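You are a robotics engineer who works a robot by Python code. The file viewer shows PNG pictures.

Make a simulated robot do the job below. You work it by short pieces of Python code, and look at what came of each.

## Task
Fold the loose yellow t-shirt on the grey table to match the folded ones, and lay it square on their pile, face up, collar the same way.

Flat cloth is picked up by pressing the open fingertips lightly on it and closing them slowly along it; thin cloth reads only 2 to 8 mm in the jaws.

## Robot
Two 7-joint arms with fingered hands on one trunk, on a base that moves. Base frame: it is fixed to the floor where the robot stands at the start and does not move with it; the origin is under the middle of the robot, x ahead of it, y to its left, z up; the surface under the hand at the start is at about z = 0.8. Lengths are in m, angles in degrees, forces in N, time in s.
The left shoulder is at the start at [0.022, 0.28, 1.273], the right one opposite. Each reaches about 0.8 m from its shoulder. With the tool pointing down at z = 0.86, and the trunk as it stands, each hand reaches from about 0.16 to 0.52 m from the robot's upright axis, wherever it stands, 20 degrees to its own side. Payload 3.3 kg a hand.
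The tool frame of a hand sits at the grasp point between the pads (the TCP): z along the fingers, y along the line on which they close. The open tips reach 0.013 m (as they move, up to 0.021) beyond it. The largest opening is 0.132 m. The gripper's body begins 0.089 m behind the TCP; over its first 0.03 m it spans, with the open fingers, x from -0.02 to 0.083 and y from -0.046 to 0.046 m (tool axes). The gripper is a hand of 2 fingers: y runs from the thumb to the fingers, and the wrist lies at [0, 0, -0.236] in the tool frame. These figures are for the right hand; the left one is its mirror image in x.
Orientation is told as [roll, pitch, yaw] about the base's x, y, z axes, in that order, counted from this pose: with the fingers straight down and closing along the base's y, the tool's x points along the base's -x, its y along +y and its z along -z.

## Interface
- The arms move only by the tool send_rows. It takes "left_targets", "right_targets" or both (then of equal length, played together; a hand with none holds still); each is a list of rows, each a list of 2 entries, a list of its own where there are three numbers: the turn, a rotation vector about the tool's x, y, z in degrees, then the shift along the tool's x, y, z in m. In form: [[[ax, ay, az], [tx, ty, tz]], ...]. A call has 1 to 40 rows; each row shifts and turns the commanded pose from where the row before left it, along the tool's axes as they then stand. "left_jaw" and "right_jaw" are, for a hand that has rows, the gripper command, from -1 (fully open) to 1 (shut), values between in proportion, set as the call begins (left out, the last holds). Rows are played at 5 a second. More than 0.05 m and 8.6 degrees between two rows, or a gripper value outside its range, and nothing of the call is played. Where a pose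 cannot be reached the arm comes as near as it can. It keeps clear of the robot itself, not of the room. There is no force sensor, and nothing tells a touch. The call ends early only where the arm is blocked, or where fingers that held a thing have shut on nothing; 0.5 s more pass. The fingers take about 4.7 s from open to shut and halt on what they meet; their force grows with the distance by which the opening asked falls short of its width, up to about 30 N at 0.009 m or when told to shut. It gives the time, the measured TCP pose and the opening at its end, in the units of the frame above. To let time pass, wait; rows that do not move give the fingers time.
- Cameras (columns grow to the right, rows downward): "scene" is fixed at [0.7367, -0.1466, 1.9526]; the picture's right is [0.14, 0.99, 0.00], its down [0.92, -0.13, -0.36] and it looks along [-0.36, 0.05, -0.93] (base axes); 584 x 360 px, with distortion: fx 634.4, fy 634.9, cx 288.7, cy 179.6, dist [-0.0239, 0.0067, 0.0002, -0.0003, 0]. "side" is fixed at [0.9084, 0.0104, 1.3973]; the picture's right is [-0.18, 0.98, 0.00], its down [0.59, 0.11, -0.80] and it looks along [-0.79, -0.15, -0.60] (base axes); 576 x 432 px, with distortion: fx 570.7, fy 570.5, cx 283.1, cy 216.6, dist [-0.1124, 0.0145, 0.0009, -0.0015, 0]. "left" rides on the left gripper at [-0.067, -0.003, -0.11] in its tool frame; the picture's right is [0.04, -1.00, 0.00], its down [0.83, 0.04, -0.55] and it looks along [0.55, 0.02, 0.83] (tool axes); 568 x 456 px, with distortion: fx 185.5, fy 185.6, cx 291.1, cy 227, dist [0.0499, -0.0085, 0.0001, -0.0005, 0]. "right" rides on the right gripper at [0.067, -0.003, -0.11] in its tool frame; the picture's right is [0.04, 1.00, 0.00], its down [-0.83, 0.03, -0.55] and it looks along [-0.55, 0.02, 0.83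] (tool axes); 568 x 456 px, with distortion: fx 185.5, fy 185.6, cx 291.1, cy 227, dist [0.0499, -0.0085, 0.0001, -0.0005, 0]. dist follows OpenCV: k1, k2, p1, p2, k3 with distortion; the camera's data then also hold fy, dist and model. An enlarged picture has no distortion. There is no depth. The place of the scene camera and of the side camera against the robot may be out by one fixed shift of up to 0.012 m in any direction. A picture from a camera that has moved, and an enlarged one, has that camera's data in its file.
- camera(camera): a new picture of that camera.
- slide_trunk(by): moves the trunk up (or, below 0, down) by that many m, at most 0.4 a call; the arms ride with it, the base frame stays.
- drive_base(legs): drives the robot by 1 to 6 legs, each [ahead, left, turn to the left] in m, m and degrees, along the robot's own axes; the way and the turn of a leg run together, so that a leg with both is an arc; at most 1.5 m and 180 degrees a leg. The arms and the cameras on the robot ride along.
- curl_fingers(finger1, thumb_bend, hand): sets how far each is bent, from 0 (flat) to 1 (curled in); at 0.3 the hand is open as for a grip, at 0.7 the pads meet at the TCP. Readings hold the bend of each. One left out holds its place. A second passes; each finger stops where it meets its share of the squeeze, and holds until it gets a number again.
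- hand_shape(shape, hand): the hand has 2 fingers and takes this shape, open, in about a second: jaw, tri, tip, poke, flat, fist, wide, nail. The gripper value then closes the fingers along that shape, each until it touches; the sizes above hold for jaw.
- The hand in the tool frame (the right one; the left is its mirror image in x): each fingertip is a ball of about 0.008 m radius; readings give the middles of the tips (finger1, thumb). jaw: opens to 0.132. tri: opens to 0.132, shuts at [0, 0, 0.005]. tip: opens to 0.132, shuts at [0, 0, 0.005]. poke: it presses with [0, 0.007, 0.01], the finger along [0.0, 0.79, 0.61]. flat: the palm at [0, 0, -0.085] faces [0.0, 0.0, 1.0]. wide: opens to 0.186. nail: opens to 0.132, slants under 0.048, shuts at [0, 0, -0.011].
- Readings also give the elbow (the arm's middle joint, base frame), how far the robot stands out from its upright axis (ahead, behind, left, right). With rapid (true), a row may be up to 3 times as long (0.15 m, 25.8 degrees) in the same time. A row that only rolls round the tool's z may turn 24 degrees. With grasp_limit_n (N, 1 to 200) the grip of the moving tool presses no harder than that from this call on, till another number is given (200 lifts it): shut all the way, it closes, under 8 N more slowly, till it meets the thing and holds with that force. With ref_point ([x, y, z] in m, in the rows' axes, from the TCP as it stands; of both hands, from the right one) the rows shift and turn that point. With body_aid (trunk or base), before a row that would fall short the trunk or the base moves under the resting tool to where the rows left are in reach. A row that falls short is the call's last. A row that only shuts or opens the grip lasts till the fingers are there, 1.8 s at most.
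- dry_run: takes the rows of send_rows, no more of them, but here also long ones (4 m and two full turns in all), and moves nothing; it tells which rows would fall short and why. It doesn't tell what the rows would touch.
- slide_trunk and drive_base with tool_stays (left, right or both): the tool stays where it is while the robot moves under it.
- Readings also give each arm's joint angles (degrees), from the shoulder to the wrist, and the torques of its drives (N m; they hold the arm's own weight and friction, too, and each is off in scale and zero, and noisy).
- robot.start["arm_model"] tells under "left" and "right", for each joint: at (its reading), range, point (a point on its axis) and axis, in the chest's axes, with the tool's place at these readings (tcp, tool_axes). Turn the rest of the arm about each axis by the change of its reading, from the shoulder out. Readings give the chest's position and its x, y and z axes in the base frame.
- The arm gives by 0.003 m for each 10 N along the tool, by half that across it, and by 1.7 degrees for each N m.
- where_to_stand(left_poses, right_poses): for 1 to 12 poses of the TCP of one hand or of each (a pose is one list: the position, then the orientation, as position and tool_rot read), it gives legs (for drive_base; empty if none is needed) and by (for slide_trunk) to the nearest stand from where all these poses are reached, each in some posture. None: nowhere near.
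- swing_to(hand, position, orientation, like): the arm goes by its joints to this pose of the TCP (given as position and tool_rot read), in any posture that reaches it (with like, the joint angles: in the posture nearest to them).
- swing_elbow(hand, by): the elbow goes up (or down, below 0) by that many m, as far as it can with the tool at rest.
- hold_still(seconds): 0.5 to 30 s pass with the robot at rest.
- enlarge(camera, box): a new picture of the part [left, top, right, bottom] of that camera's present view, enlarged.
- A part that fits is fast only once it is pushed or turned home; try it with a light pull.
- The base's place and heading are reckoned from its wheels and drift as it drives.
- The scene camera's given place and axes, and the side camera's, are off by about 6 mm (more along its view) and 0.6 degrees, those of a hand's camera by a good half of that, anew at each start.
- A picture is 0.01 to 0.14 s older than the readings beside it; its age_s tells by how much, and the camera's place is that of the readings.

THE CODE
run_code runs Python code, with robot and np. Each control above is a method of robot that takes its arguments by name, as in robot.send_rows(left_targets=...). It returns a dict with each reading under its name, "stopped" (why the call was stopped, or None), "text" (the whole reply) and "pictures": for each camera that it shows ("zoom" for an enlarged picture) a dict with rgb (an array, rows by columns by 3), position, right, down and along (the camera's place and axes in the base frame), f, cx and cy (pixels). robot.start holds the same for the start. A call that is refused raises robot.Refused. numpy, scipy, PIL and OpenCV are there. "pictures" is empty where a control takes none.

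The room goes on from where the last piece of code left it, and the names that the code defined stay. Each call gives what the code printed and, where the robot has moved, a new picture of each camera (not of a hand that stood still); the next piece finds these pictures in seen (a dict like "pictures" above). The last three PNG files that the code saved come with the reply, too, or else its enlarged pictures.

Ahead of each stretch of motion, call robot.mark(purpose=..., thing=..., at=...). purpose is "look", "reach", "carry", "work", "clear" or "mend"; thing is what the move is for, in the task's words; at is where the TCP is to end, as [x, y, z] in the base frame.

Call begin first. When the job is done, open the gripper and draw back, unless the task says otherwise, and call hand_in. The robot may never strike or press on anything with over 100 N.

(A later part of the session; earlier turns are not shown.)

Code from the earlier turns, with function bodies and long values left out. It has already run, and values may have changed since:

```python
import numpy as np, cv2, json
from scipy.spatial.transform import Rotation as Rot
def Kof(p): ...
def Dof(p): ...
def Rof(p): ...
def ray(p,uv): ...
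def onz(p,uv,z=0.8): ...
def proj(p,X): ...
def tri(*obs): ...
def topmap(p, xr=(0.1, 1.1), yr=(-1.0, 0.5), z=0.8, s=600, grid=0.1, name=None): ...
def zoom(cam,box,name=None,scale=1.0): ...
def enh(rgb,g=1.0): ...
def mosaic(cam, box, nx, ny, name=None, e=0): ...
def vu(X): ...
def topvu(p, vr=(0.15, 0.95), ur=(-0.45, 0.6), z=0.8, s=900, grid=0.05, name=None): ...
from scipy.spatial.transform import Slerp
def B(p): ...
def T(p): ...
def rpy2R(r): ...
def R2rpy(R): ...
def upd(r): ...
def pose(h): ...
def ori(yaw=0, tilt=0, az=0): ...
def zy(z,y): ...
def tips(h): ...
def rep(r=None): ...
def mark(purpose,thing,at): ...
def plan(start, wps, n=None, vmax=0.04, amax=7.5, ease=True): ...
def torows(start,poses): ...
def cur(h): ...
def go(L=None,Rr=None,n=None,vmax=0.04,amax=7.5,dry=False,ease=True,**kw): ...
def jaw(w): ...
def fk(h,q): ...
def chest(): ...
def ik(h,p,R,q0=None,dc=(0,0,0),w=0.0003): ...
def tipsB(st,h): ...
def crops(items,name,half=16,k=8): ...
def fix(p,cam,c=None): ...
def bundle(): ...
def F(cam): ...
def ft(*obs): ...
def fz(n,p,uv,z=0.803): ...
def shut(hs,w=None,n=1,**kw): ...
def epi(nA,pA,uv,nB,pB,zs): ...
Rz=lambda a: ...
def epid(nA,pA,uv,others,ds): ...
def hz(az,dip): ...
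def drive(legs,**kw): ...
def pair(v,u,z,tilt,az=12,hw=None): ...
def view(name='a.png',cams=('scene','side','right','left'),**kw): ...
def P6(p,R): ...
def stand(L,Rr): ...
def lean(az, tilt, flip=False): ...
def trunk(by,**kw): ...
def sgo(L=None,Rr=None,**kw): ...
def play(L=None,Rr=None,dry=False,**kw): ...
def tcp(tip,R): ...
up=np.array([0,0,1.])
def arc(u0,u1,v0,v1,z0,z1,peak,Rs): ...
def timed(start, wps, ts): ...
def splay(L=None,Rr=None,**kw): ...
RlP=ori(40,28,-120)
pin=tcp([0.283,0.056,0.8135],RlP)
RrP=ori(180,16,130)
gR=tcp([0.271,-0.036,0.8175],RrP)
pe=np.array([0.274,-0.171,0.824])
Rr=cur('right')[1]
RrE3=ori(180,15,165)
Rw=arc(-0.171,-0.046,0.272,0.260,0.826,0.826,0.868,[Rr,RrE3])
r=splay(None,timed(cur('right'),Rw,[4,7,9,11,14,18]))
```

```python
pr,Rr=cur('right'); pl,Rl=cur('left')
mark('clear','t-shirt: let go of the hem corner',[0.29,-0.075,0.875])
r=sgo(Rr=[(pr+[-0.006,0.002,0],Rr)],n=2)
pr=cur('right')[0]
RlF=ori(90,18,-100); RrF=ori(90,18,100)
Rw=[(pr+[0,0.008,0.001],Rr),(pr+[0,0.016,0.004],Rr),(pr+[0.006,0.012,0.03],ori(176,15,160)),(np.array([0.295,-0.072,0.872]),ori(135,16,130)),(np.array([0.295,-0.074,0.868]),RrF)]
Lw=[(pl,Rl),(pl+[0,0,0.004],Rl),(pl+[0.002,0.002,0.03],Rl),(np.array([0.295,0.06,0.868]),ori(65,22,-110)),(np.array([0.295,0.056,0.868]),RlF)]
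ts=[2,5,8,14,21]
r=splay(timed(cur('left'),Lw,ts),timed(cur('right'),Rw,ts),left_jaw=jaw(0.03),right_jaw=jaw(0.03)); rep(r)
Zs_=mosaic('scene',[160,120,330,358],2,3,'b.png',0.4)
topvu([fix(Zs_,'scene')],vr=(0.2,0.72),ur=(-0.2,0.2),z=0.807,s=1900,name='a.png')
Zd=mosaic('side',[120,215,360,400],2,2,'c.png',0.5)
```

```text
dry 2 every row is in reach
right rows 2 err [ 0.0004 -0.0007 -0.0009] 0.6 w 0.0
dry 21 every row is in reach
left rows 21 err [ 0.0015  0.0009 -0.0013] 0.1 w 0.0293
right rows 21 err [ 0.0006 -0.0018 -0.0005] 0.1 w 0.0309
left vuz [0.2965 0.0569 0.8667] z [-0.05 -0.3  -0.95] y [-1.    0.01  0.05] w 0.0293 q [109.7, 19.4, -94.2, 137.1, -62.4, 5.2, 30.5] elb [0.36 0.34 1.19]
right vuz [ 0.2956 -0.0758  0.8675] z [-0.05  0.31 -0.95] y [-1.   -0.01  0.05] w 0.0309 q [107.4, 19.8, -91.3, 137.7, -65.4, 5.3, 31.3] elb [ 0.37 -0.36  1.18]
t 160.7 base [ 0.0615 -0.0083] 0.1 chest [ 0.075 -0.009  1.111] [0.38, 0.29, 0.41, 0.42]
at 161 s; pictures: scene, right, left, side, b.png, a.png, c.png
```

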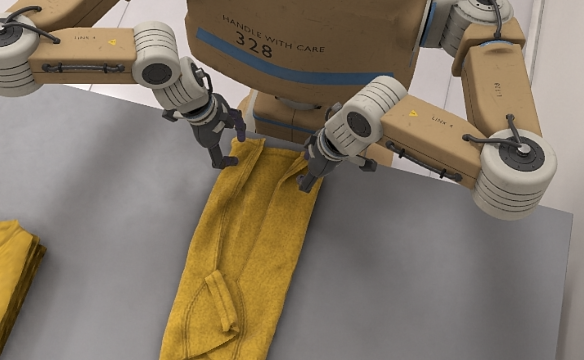

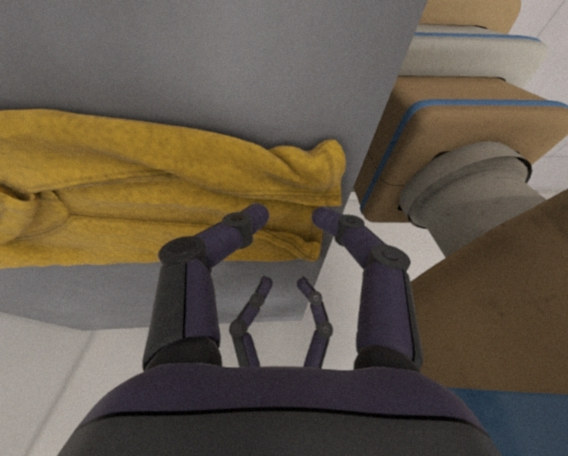

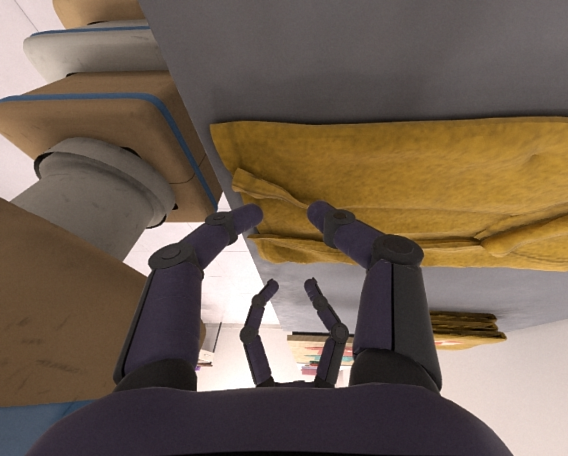

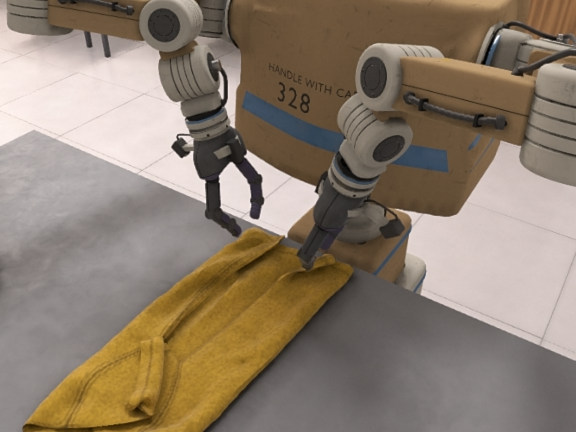

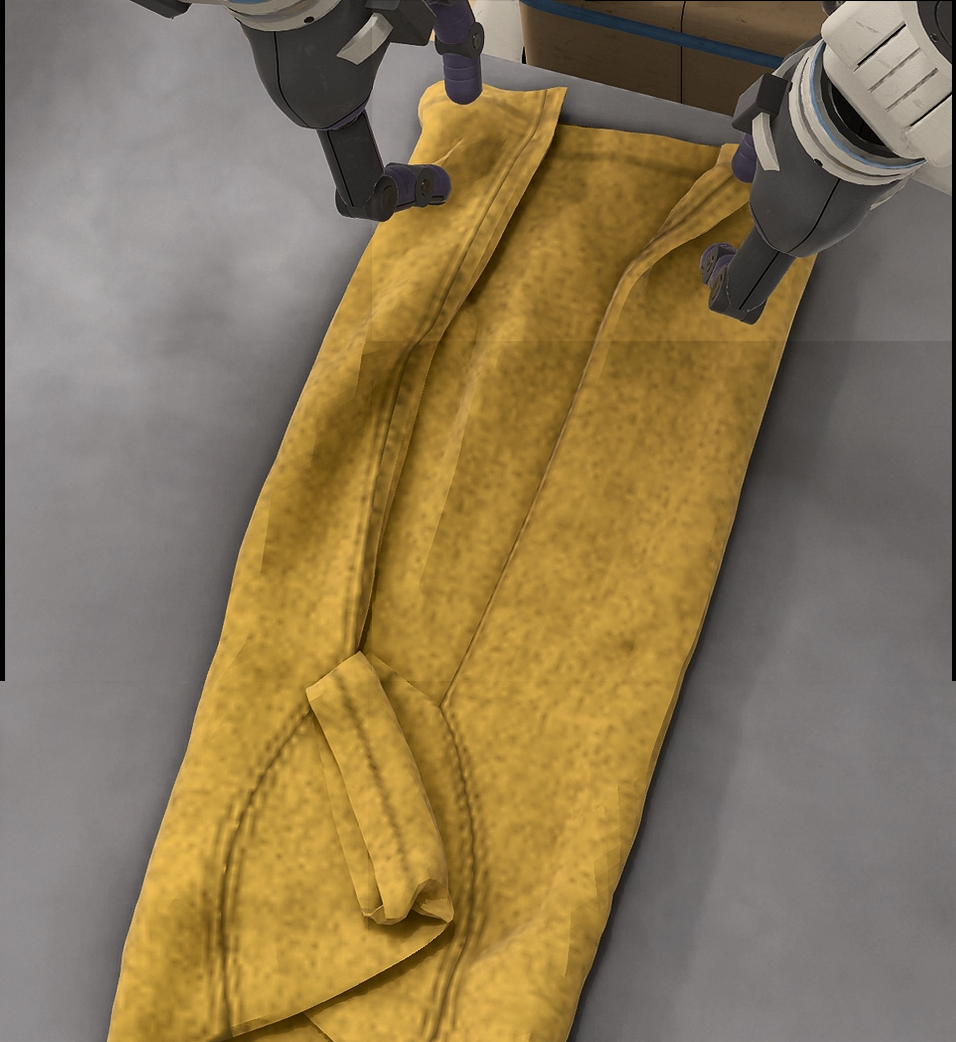

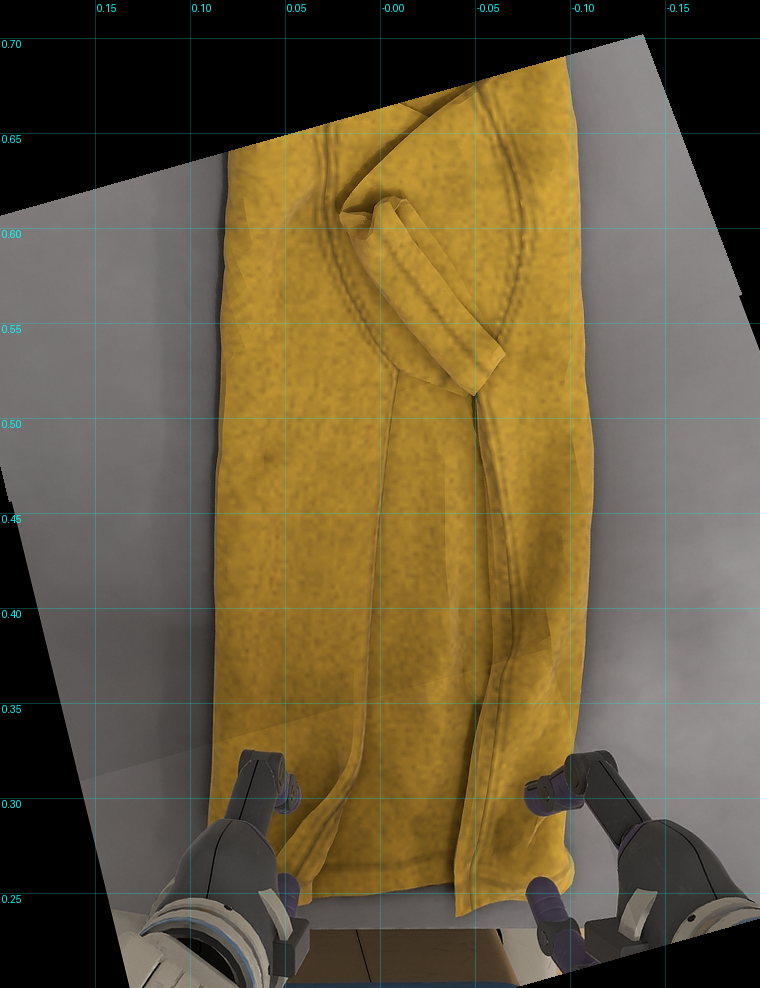

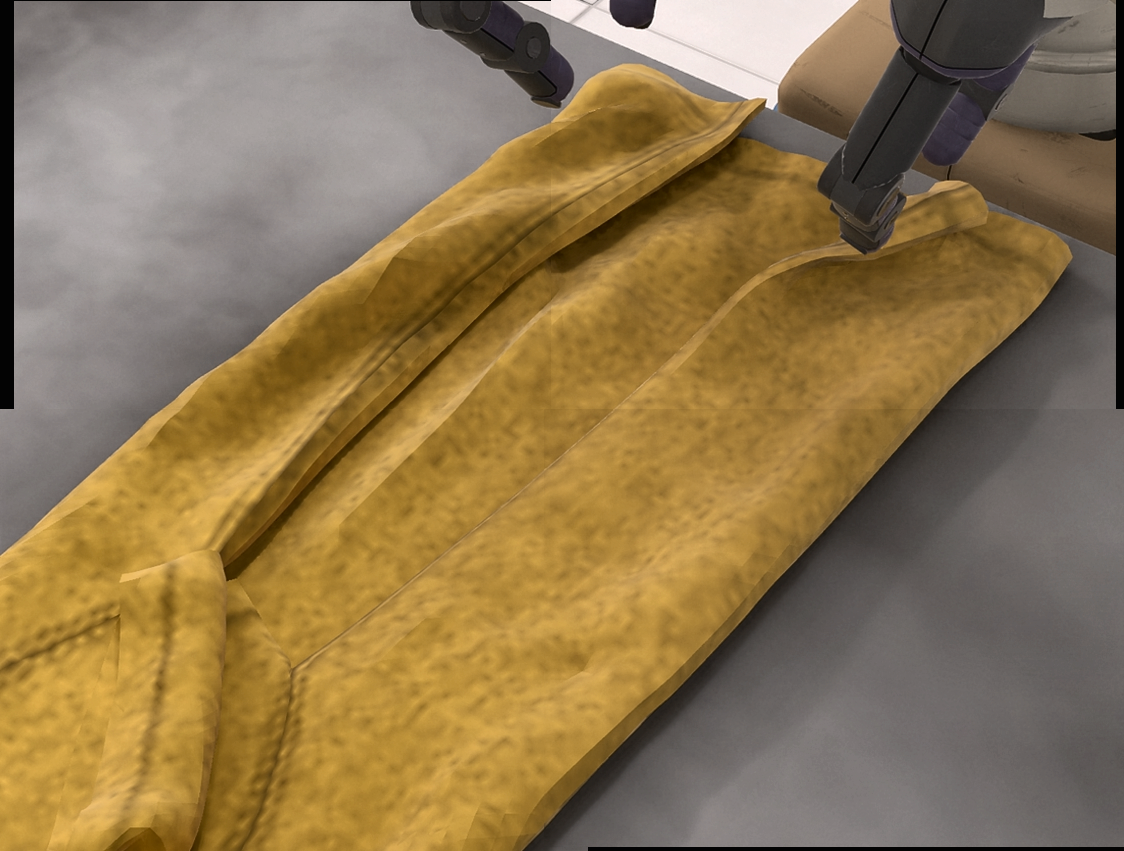

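```python
r=upd(robot.camera(camera='scene')); rep(r)
print('cuff a',ft(('scene',Zs_,(308,690)),('side',Zd,(121,577))),'cuff b',ft(('scene',Zs_,(362,652)),('side',Zd,(220,552))),'armpit',ft(('scene',Zs_,(443,705)),('side',Zd,(293,667))))
print('R corner',ft(('scene',Zs_,(566,88)),('side',Zd,(765,99))))
for az in (80,90,100):
    RlF=ori(90,18,-az); RrF=ori(90,18,az)
    gL=tcp([0.2555,0.062,0.8105],RlF); gR=tcp([0.2555,-0.073,0.8105],RrF)
    print(az,RlF[:,1].round(2)); go(L=[(gL+0.03*up,RlF),(gL,RlF)],Rr=[(gR+0.03*up,RrF),(gR,RrF)],vmax=0.016,dry=True)
    top=lambda g,R:[(g+0.03*up,R),(g,R),(g+[0.02,0,0.1],R),(g+[0.02,0,0.27],R),(g+[0.07,0,0.22],R),(g+[0.265,0,0.02],R)]
    go(L=top(gL,RlF),Rr=top(gR,RrF),vmax=0.035,dry=True)
```

```text
left vuz [0.2965 0.0569 0.8667] z [-0.05 -0.3  -0.95] y [-1.    0.01  0.05] w 0.0293 q [109.7, 19.4, -94.2, 137.1, -62.4, 5.2, 30.5] elb [0.36 0.34 1.19]
right vuz [ 0.2956 -0.0758  0.8675] z [-0.05  0.31 -0.95] y [-1.   -0.01  0.05] w 0.0309 q [107.4, 19.8, -91.3, 137.7, -65.4, 5.3, 31.3] elb [ 0.37 -0.36  1.18]
t 160.7 base [ 0.0615 -0.0083] 0.1 chest [ 0.075 -0.009  1.111] [0.38, 0.29, 0.41, 0.42]
cuff a (array([ 0.5374, -0.0614,  0.8258]), [0.0005, 0.0005]) cuff b (array([ 0.5155, -0.0443,  0.8266]), [0.0004, 0.0004]) armpit (array([ 0.5253, -0.008 ,  0.8106]), [0.0004, 0.0004])
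R corner (array([ 0.2428, -0.0373,  0.8188]), [0.0005, 0.0005])
80 [-1.   -0.01 -0.05]
dry 7 left hand would fall short: row 3, 4 (row 3: joint 4 at its end (1 is at the shoulder); short by 0.013 m and 2.0 degrees; the last pose is in reach with the trunk moved by 0.05 m; with body_aid the robot looks for a place from which the rows are in reach)
right hand would fall short: row 3, 4 (row 3: joint 4 at its end (1 is at the shoulder); short by 0.014 m and 2.0 degrees; the last pose is in reach with the trunk moved by 0.05 m; with body_aid the robot looks for a place from which the rows are in reach)
dry 22 left hand would fall short: row 2 (row 2: joint 4 at its end (1 is at the shoulder); short by 0.018 m and 2.0 degrees; another posture of the arm reaches the last pose; with body_aid the robot looks for a place from which the rows are in reach)
right hand would fall short: row 2 (row 2: joint 4 at its end (1 is at the shoulder); short by 0.018 m and 2.0 degrees; another posture of the arm reaches the last pose; with body_aid the robot looks for a place from which the rows are in reach)
90 [-1.  0. -0.]
dry 7 left hand would fall short: row 3, 4 (row 3: joint 4 at its end (1 is at the shoulder); short by 0.007 m and 0.0 degrees; the last pose is in reach with the trunk moved by 0.05 m; with body_aid the robot looks for a place from which the rows are in reach)
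right hand would fall short: row 3, 4 (row 3: joint 4 at its end (1 is at the shoulder); short by 0.007 m and 0.0 degrees; the last pose is in reach with the trunk moved by 0.05 m; with body_aid the robot looks for a place from which the rows are in reach)
dry 22 left hand would fall short: row 2 (row 2: joint 4 at its end (1 is at the shoulder); short by 0.015 m and 1.0 degrees; another posture of the arm reaches the last pose; with body_aid the robot looks for a place from which the rows are in reach)
right hand would fall short: row 2 (row 2: joint 4 at its end (1 is at the shoulder); short by 0.014 m and 1.0 degrees; another posture of the arm reaches the last pose; with body_aid the robot looks for a place from which the rows are in reach)
100 [-1.    0.01  0.05]
dry 7 every row is in reach
dry 22 every row is in reach
at 161 s; pictures: scene, side
```

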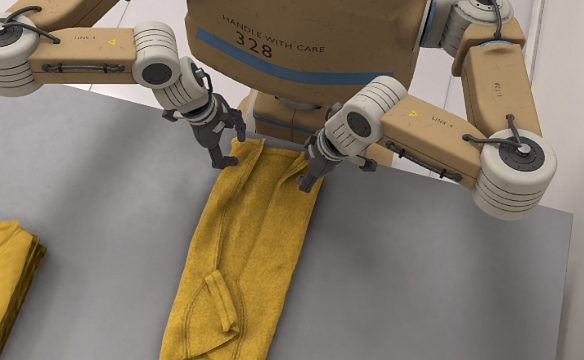

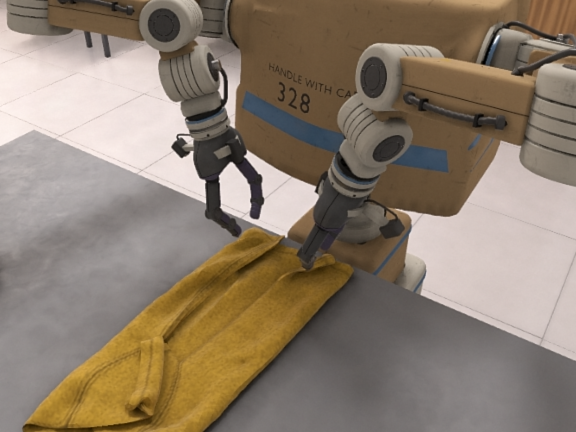

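```python
pL=robot.camera(camera='left')['pictures']['left']; pR=robot.camera(camera='right')['pictures']['right']
print('L hem',[fz('left',pL,uv,0.807) for uv in [(210,125),(222,155),(234,180)]])
print('R hem',[fz('right',pR,uv,0.812) for uv in [(335,140),(346,160),(341,205)]])
RlF=ori(68,22,-100); RrF=ori(112,22,100)
gL=tcp([0.2555,0.064,0.8105],RlF); gR=tcp([0.2565,-0.072,0.8105],RrF)
mark('reach','hem of the t-shirt',gL)
r=sgo(L=[(gL+[0.004,0,0.032],RlF),(gL+0.012*up,RlF)],Rr=[(gR+[0.004,0,0.032],RrF),(gR+0.012*up,RrF)],vmax=0.014,left_jaw=jaw(0.026),right_jaw=jaw(0.026)); rep(r)
print([t.round(4) for h in ('left','right') for t in tips(h)])
zoom('left',[190,110,390,280],'a.png');zoom('right',[190,110,390,280],'b.png')
```

```text
L hem [array([0.2385, 0.0926, 0.807 ]), array([0.2392, 0.0692, 0.807 ]), array([0.2419, 0.0439, 0.807 ])]
R hem [array([ 0.2597, -0.1031,  0.812 ]), array([ 0.2462, -0.0865,  0.812 ]), array([ 0.2363, -0.0336,  0.812 ])]
dry 7 left hand would fall short: row 4 (row 4: joint 4 at its end (1 is at the shoulder); short by 0.009 m and 6.0 degrees; the last pose is in reach with the trunk moved by 0.05 m; with body_aid the robot looks for a place from which the rows are in reach)
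Traceback (most recent call last):
  File "code72", line 8, in <module>
    r=sgo(L=[(gL+[0.004,0,0.032],RlF),(gL+0.012*up,RlF)],Rr=[(gR+[0.004,0,0.032],RrF),(gR+0.012*up,RrF)],vmax=0.014,left_jaw=jaw(0.026),right_jaw=jaw(0.026)); rep(r)
  File "code48", line 5, in sgo
    if 'every row is in reach' not in r['text']: raise RuntimeError('not in reach')
                                                 ^^^^^^^^^^^^^^^^^^^^^^^^^^^^^^^^^^
RuntimeError: not in reach
at 161 s; pictures: scene, side
```

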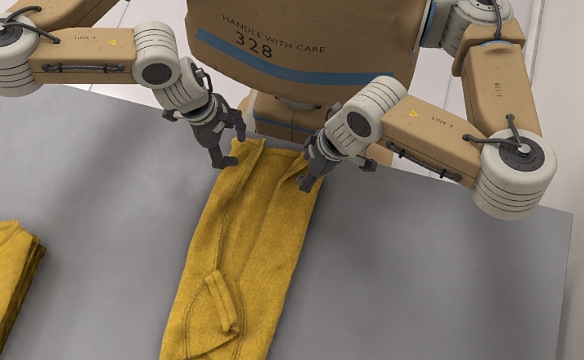

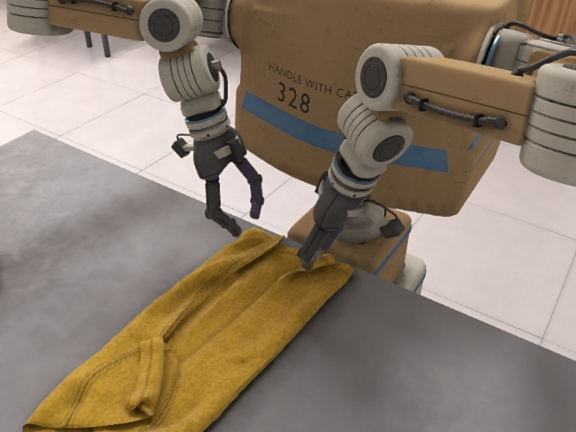

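```python
RlF=ori(59,20,-110); RrF=ori(121,20,110)
gL=tcp([0.2525,0.063,0.8105],RlF); gR=tcp([0.2555,-0.069,0.8105],RrF)
mark('reach','hem of the t-shirt',gL)
r=sgo(L=[(gL+[0.008,0,0.032],RlF),(gL+0.012*up,RlF)],Rr=[(gR+[0.008,0,0.032],RrF),(gR+0.012*up,RrF)],vmax=0.014,left_jaw=jaw(0.028),right_jaw=jaw(0.028)); rep(r)
print([t.round(4) for h in ('left','right') for t in tips(h)])
zoom('left',[190,110,390,280],'a.png');zoom('right',[190,110,390,280],'b.png')
```

```text
dry 8 every row is in reach
left rows 8 err [ 0.0004  0.0007 -0.0017] 0.2 w 0.0276
right rows 8 err [ 0.0006 -0.0011 -0.0012] 0.3 w 0.0281
left vuz [0.2535 0.0655 0.826 ] z [-0.12 -0.32 -0.94] y [-0.86  0.5  -0.07] w 0.0276 q [101.1, 19.2, -97.4, 142.9, -61.8, -3.9, 1.7] elb [0.37 0.34 1.15]
right vuz [ 0.2568 -0.0719  0.8265] z [-0.12  0.32 -0.94] y [-0.86 -0.51 -0.07] w 0.0281 q [98.9, 17.5, -94.7, 141.1, -64.4, -3.9, 2.1] elb [ 0.38 -0.35  1.14]
t 162.8 base [ 0.0615 -0.0083] 0.1 chest [ 0.075 -0.009  1.111] [0.39, 0.29, 0.42, 0.41]
[array([0.2343, 0.075 , 0.8198]), array([0.273 , 0.053 , 0.8225]), array([ 0.2378, -0.0811,  0.8202]), array([ 0.2756, -0.0589,  0.824 ])]
at 163 s; pictures: scene, right, left, side, a.png, b.png
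```

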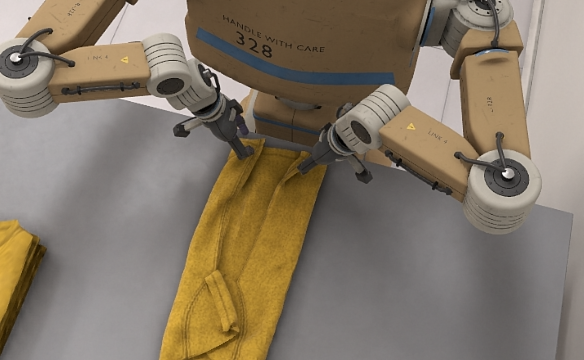

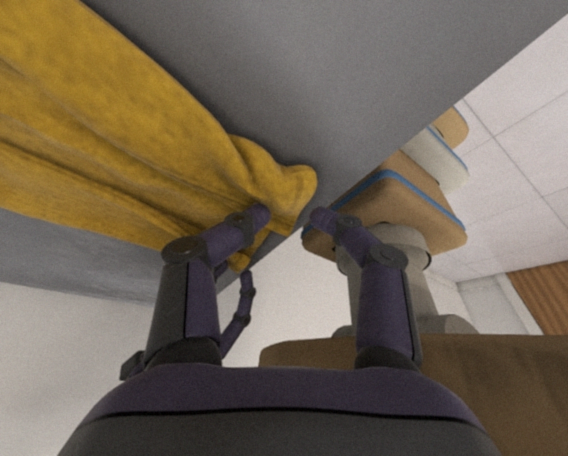

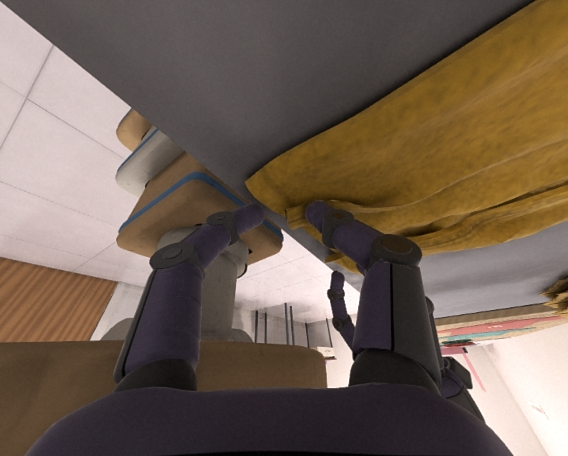

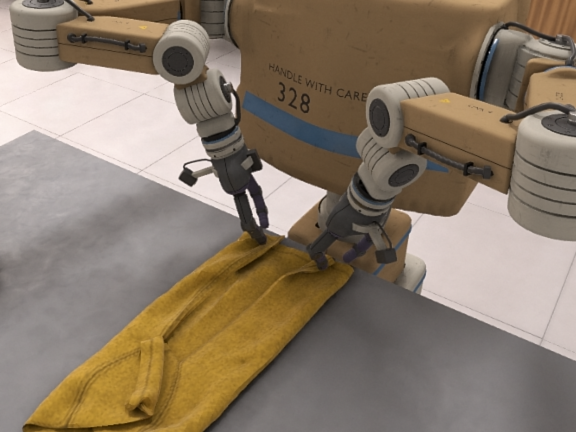

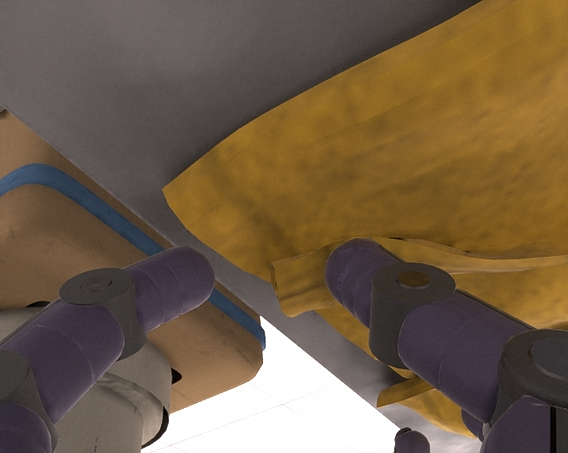

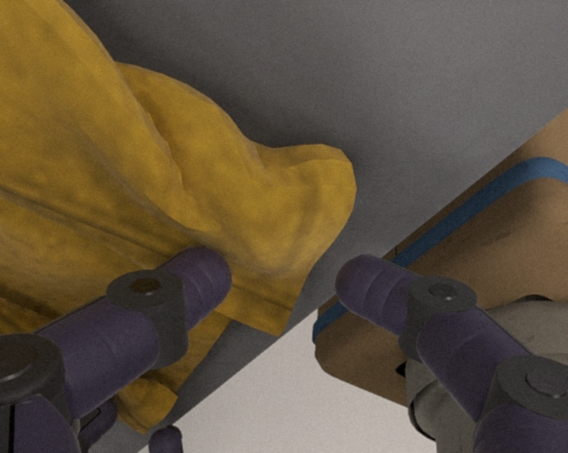

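```python
gL=tcp([0.2535,0.063,0.811],RlF); gR=tcp([0.260,-0.069,0.811],RrF)
r=go(L=[(gL,RlF)],Rr=[(gR,RrF)],n=3)
print([t.round(4) for h in ('left','right') for t in tips(h)])
dl=-RlF[:,1]*[1,1,0]*0.012; dr=-RrF[:,1]*[1,1,0]*0.012
Ls=[(gL+dl*min(1,i/5)-up*0.0005*min(1,i/5),RlF) for i in range(1,9)]; Rs=[(gR+dr*min(1,i/5)-up*0.0005*min(1,i/5),RrF) for i in range(1,9)]
r=splay(Ls,Rs,left_jaw=1.0,right_jaw=1.0,grasp_limit_n=12)
print([t.round(4) for h in ('left','right') for t in tips(h)])
a=(Ls[-1][0]+[0.01,0.003,0.055],ori(72,20,-110)); b=(Rs[-1][0]+[0.006,-0.003,0.055],ori(108,20,110))
mark('work','t-shirt: lift the hem to fold it in half',a[0])
r=sgo(L=[a],Rr=[b],vmax=0.015); rep(r)
zoom('left',[170,100,410,300],'a.png');zoom('right',[170,100,410,300],'b.png'); zoom('side',[200,180,380,320],'c.png',1.5)
```

```text
left rows 3 err [0.0004 0.0006 0.    ] 0.2 w 0.0278
right rows 3 err [ 0.0003 -0.0012  0.    ] 0.3 w 0.0283
[array([0.2354, 0.0749, 0.8099]), array([0.2731, 0.0527, 0.814 ]), array([ 0.242 , -0.0813,  0.8099]), array([ 0.2798, -0.0591,  0.8137])]
dry 8 every row is in reach
left rows 8 err [0.0015 0.0004 0.0006] 0.4 w 0.0005
right rows 8 err [ 0.0015 -0.001   0.0011] 0.5 w 0.0
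[array([0.2591, 0.0603, 0.8106]), array([0.2744, 0.0528, 0.8131]), array([ 0.2626, -0.069 ,  0.811 ]), array([ 0.2791, -0.0602,  0.8115])]
dry 6 every row is in reach
left rows 6 err [ 0.0013  0.001  -0.0017] 0.1 w 0.0
right rows 6 err [ 0.0005 -0.0012 -0.0008] 0.5 w 0.0
left vuz [0.2757 0.0628 0.869 ] z [-0.12 -0.32 -0.94] y [-0.95  0.31  0.01] w 0.0 q [108.2, 21.8, -93.1, 139.5, -61.1, 7.5, 13.2] elb [0.36 0.35 1.18]
right vuz [ 0.2775 -0.069   0.8699] z [-0.12  0.33 -0.94] y [-0.95 -0.32  0.01] w 0.0 q [105.5, 20.0, -89.7, 138.2, -64.2, 6.9, 13.8] elb [ 0.37 -0.36  1.17]
t 167.4 base [ 0.0615 -0.0083] 0.1 chest [ 0.075 -0.009  1.112] [0.38, 0.29, 0.43, 0.42]
at 167 s; pictures: scene, right, left, side, a.png, b.png, c.png
```

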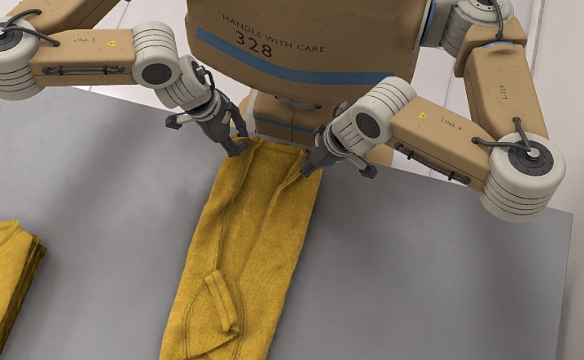

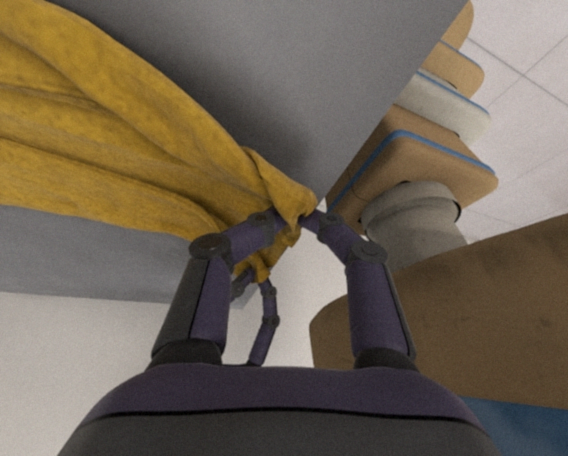

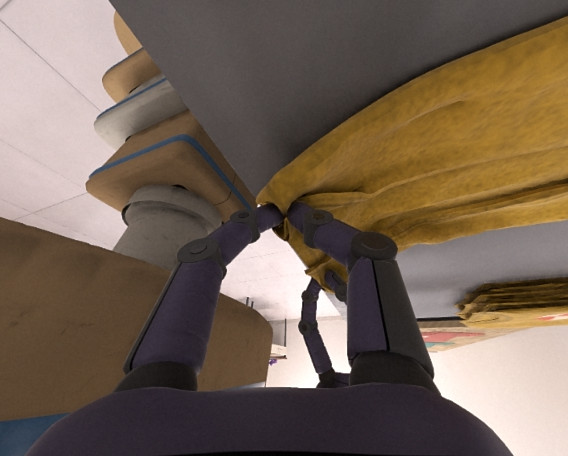

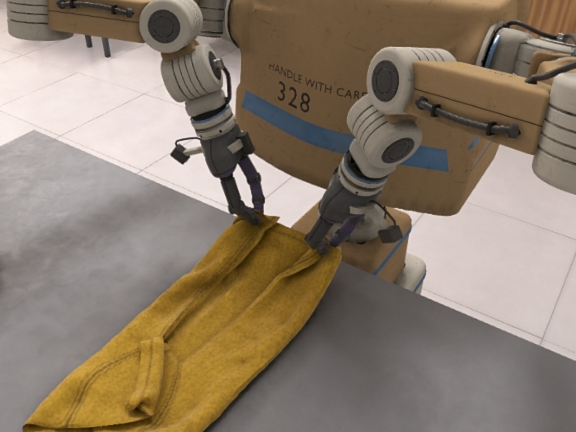

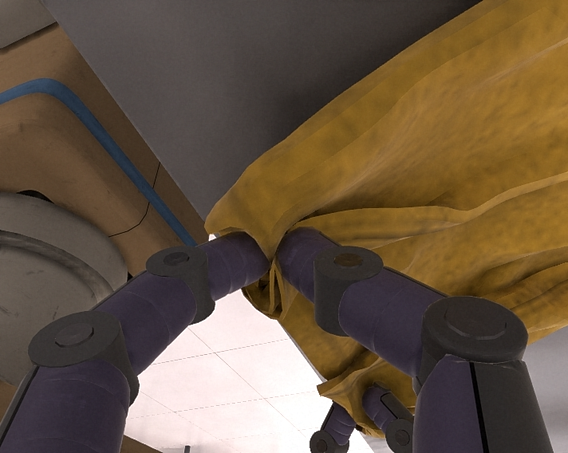

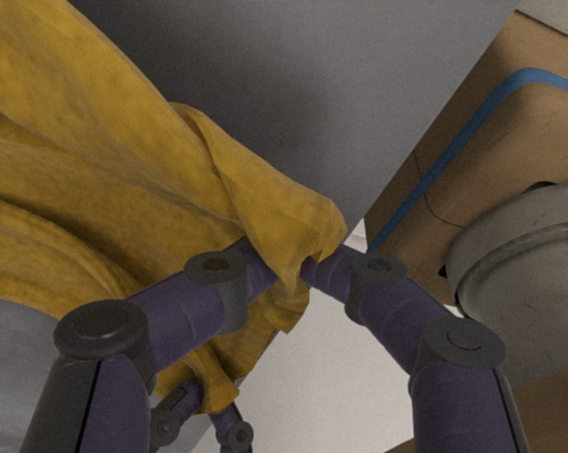

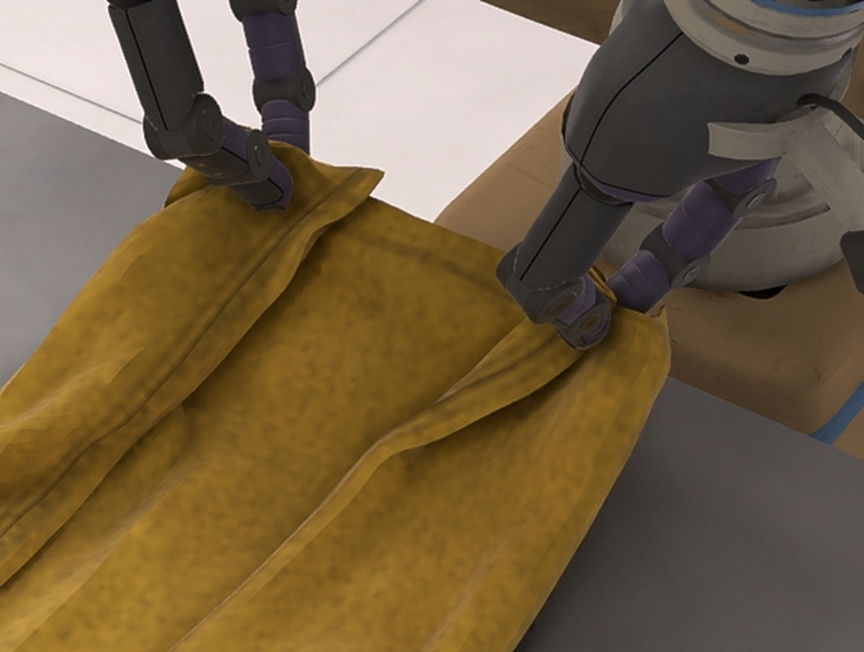

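```python
RlU=ori(88,22,-98); RrU=ori(92,22,98)
a=[(np.array([0.278,0.060,0.96]),ori(82,21,-104)),(np.array([0.285,0.058,1.085]),RlU)]; b=[(np.array([0.280,-0.074,0.96]),ori(98,21,104)),(np.array([0.287,-0.076,1.085]),RrU)]
mark('work','t-shirt: lift the hem to fold it in half',a[-1][0])
r=sgo(L=a,Rr=b,vmax=0.018); rep(r)
Zs_=mosaic('scene',[160,110,330,358],2,3,'b.png',0.4)
topvu([fix(Zs_,'scene')],vr=(0.3,0.72),ur=(-0.2,0.2),z=0.807,s=1900,name='a.png')
```

```text
dry 14 every row is in reach
left rows 14 err [ 0.0007  0.0014 -0.0013] 0.1 w 0.0
right rows 14 err [-0.0003 -0.0022 -0.0009] 0.4 w 0.0
left vuz [0.2857 0.0594 1.0837] z [-0.05 -0.37 -0.93] y [-1.    0.04  0.04] w 0.0 q [136.0, 27.9, -73.8, 123.4, -65.7, 46.9, 30.1] elb [0.28 0.38 1.3 ]
right vuz [ 0.2867 -0.0782  1.0841] z [-0.05  0.37 -0.93] y [-1.   -0.05  0.03] w 0.0 q [133.7, 27.7, -70.1, 123.7, -69.3, 46.2, 29.8] elb [ 0.29 -0.4   1.29]
t 170.6 base [ 0.0615 -0.0083] 0.1 chest [ 0.075 -0.009  1.111] [0.31, 0.29, 0.46, 0.46]
at 171 s; pictures: scene, right, left, side, b.png, a.png
```

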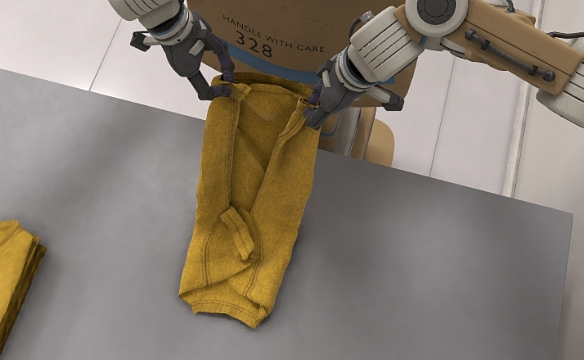

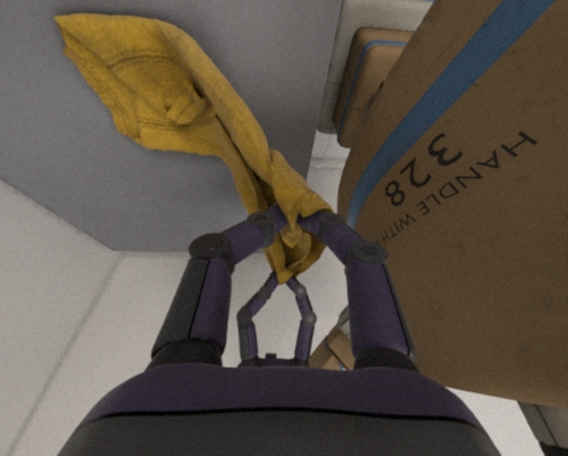

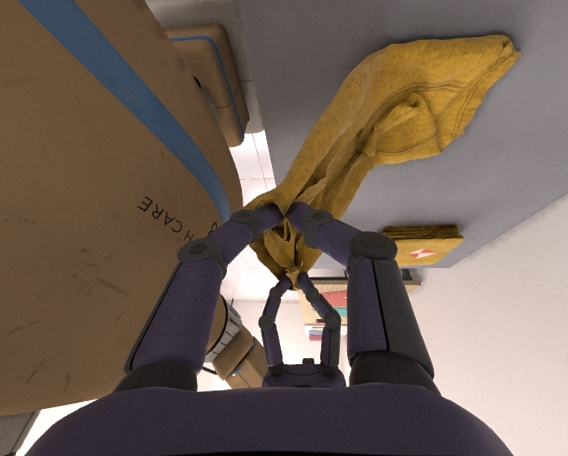

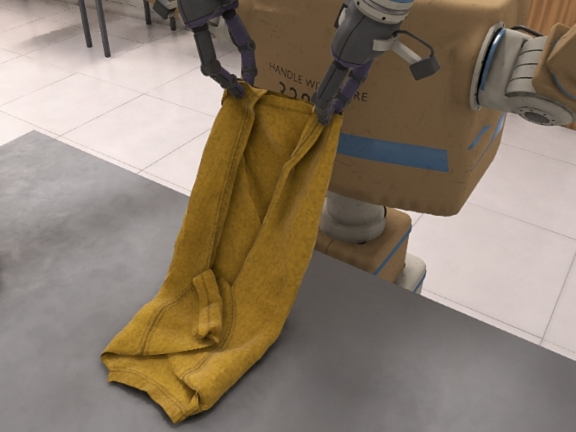

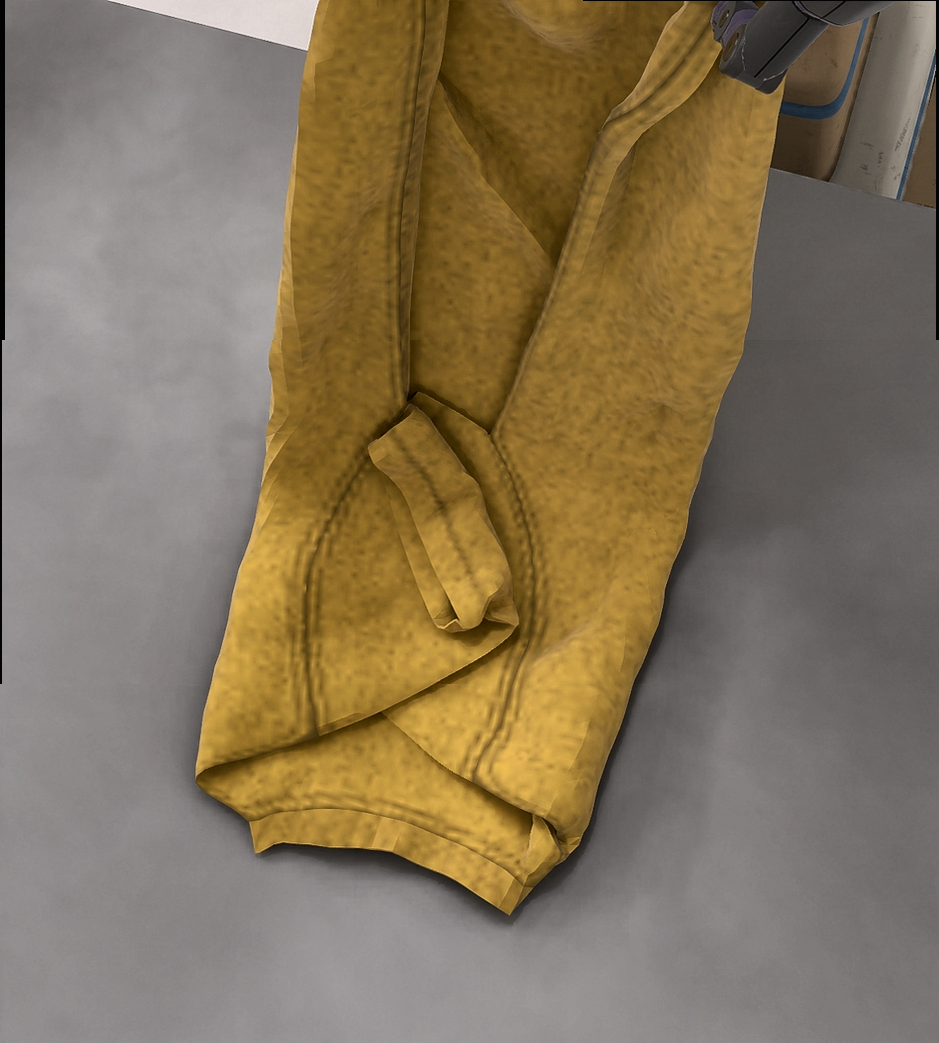

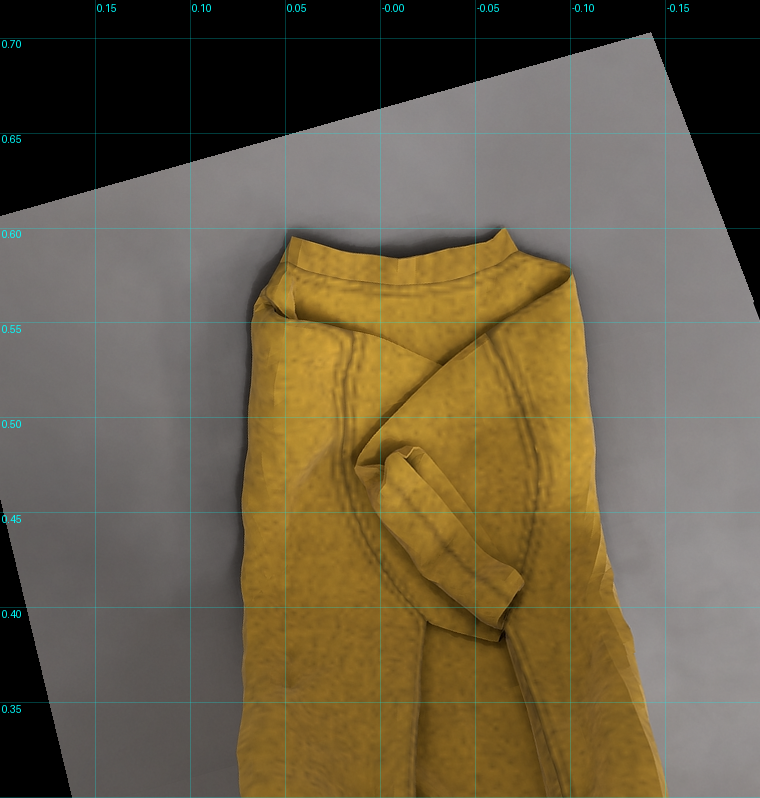

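```python
Zd=mosaic('side',[90,300,260,430],2,2,'a.png',0.5)
Zl_=mosaic('left',[400,20,530,150],1,1,'b.png',0.5)
for az in (90,105,115):
    Rl_=ori(90,22,-az); Rr_=ori(90,22,az)
    a=[([0.36,0.052,1.03],RlU),([0.55,0.045,0.83],Rl_),([0.565,0.045,0.815],Rl_)]; b=[([0.36,-0.082,1.03],RrU),([0.555,-0.085,0.83],Rr_),([0.575,-0.08,0.815],Rr_)]
    print(az,Rl_[:,1].round(2)); go(L=a,Rr=b,vmax=0.025,dry=True)
```

```text
90 [-1.  0. -0.]
dry 18 every row is in reach
105 [-1.    0.02  0.1 ]
dry 18 every row is in reach
115 [-0.99  0.03  0.16]
dry 18 every row is in reach
at 171 s; pictures: scene, side, a.png, b.png
```

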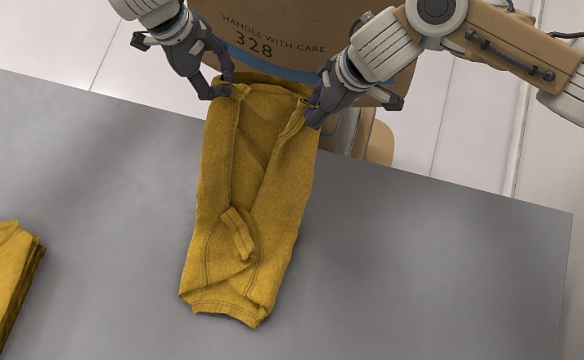

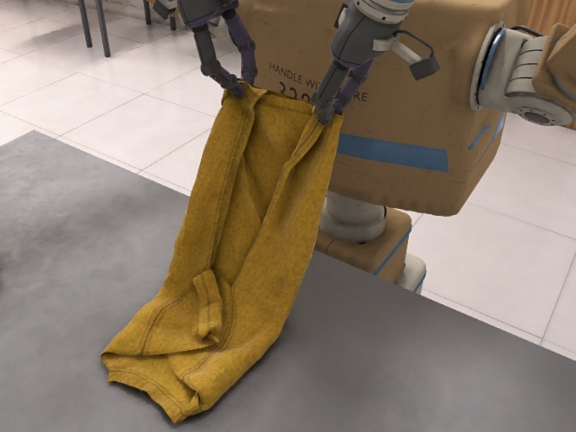

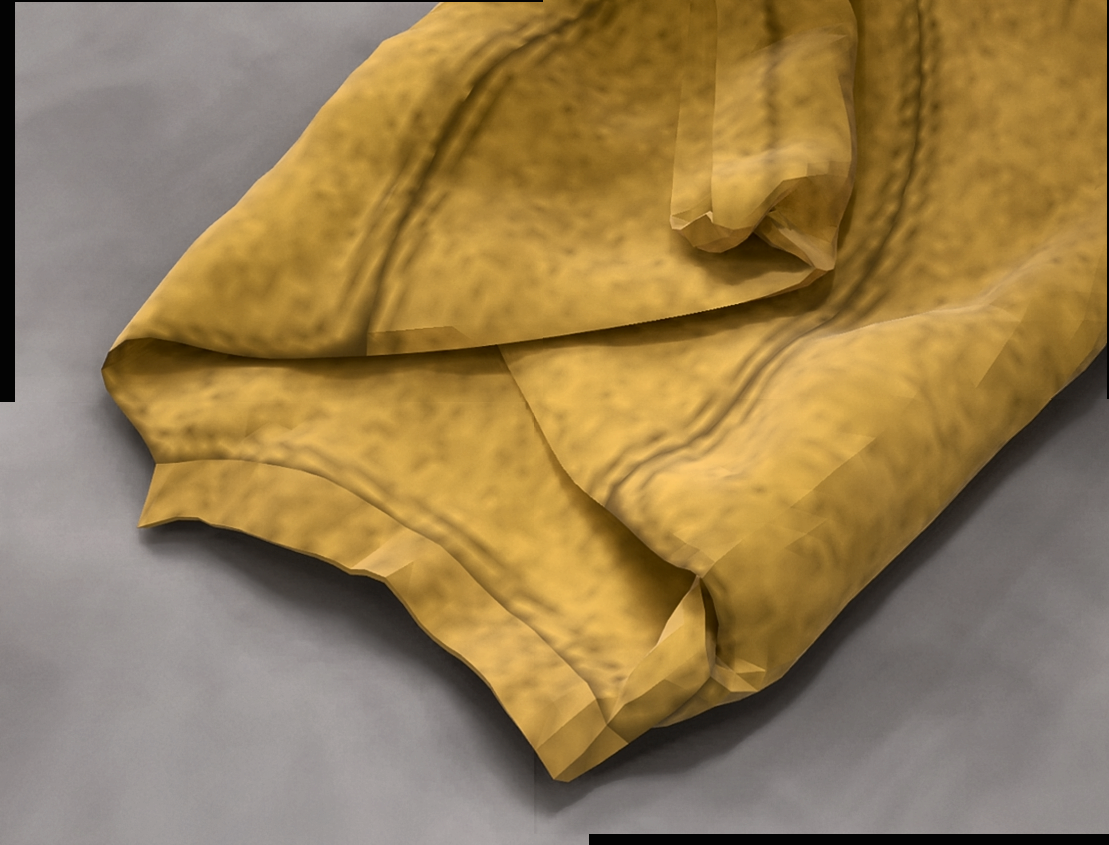

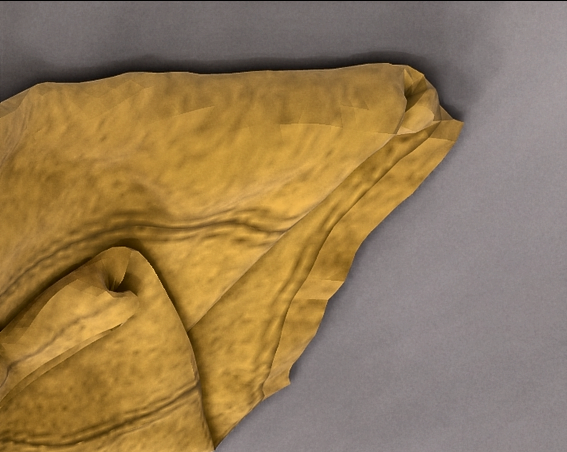

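```python
RlD=ori(113,22,-97); RrD=ori(67,22,97)
def sl(A,Bb,f): return Slerp([0,1],Rot.from_matrix([A,Bb]))(f).as_matrix()
pts=[(0.325,1.05,0.05),(0.37,1.012,0.15),(0.425,0.975,0.35),(0.49,0.915,0.65),(0.538,0.86,0.9),(0.556,0.838,1.0)]
a=[(np.array([v,0.058-0.011*f,z]),sl(RlU,RlD,f)) for v,z,f in pts]; b=[(np.array([v+0.003,-0.076-0.002*f,z]),sl(RrU,RrD,f)) for v,z,f in pts]
mark('work','t-shirt: fold the hem half onto the shoulders',a[-1][0])
r=sgo(L=a,Rr=b,vmax=0.018); rep(r)
Zs_=mosaic('scene',[150,170,340,358],2,2,'b.png',0.4)
topvu([fix(Zs_,'scene')],vr=(0.3,0.68),ur=(-0.2,0.2),z=0.815,s=1900,name='a.png')
Zd=mosaic('side',[80,250,330,430],2,2,'c.png',0.5)
```

```text
dry 23 every row is in reach
left rows 23 err [ 0.0014  0.0012 -0.0017] 0.5 w 0.0
right rows 23 err [ 0.0001 -0.0009  0.0005] 0.4 w 0.0
left vuz [0.5574 0.0482 0.8363] z [-0.04 -0.38 -0.93] y [-0.92 -0.36  0.18] w 0.0 q [103.4, 5.1, -111.7, 58.0, -58.1, 33.3, -5.4] elb [0.38 0.27 1.15]
right vuz [ 0.5591 -0.0789  0.8385] z [-0.04  0.38 -0.93] y [-0.92  0.35  0.18] w 0.0 q [102.6, 7.6, -108.6, 58.3, -61.8, 31.6, -8.8] elb [ 0.38 -0.3   1.15]
t 176.5 base [ 0.0615 -0.0083] 0.1 chest [ 0.077 -0.009  1.111] [0.56, 0.29, 0.36, 0.37]
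at 177 s; pictures: scene, right, left, side, b.png, a.png, c.png
```

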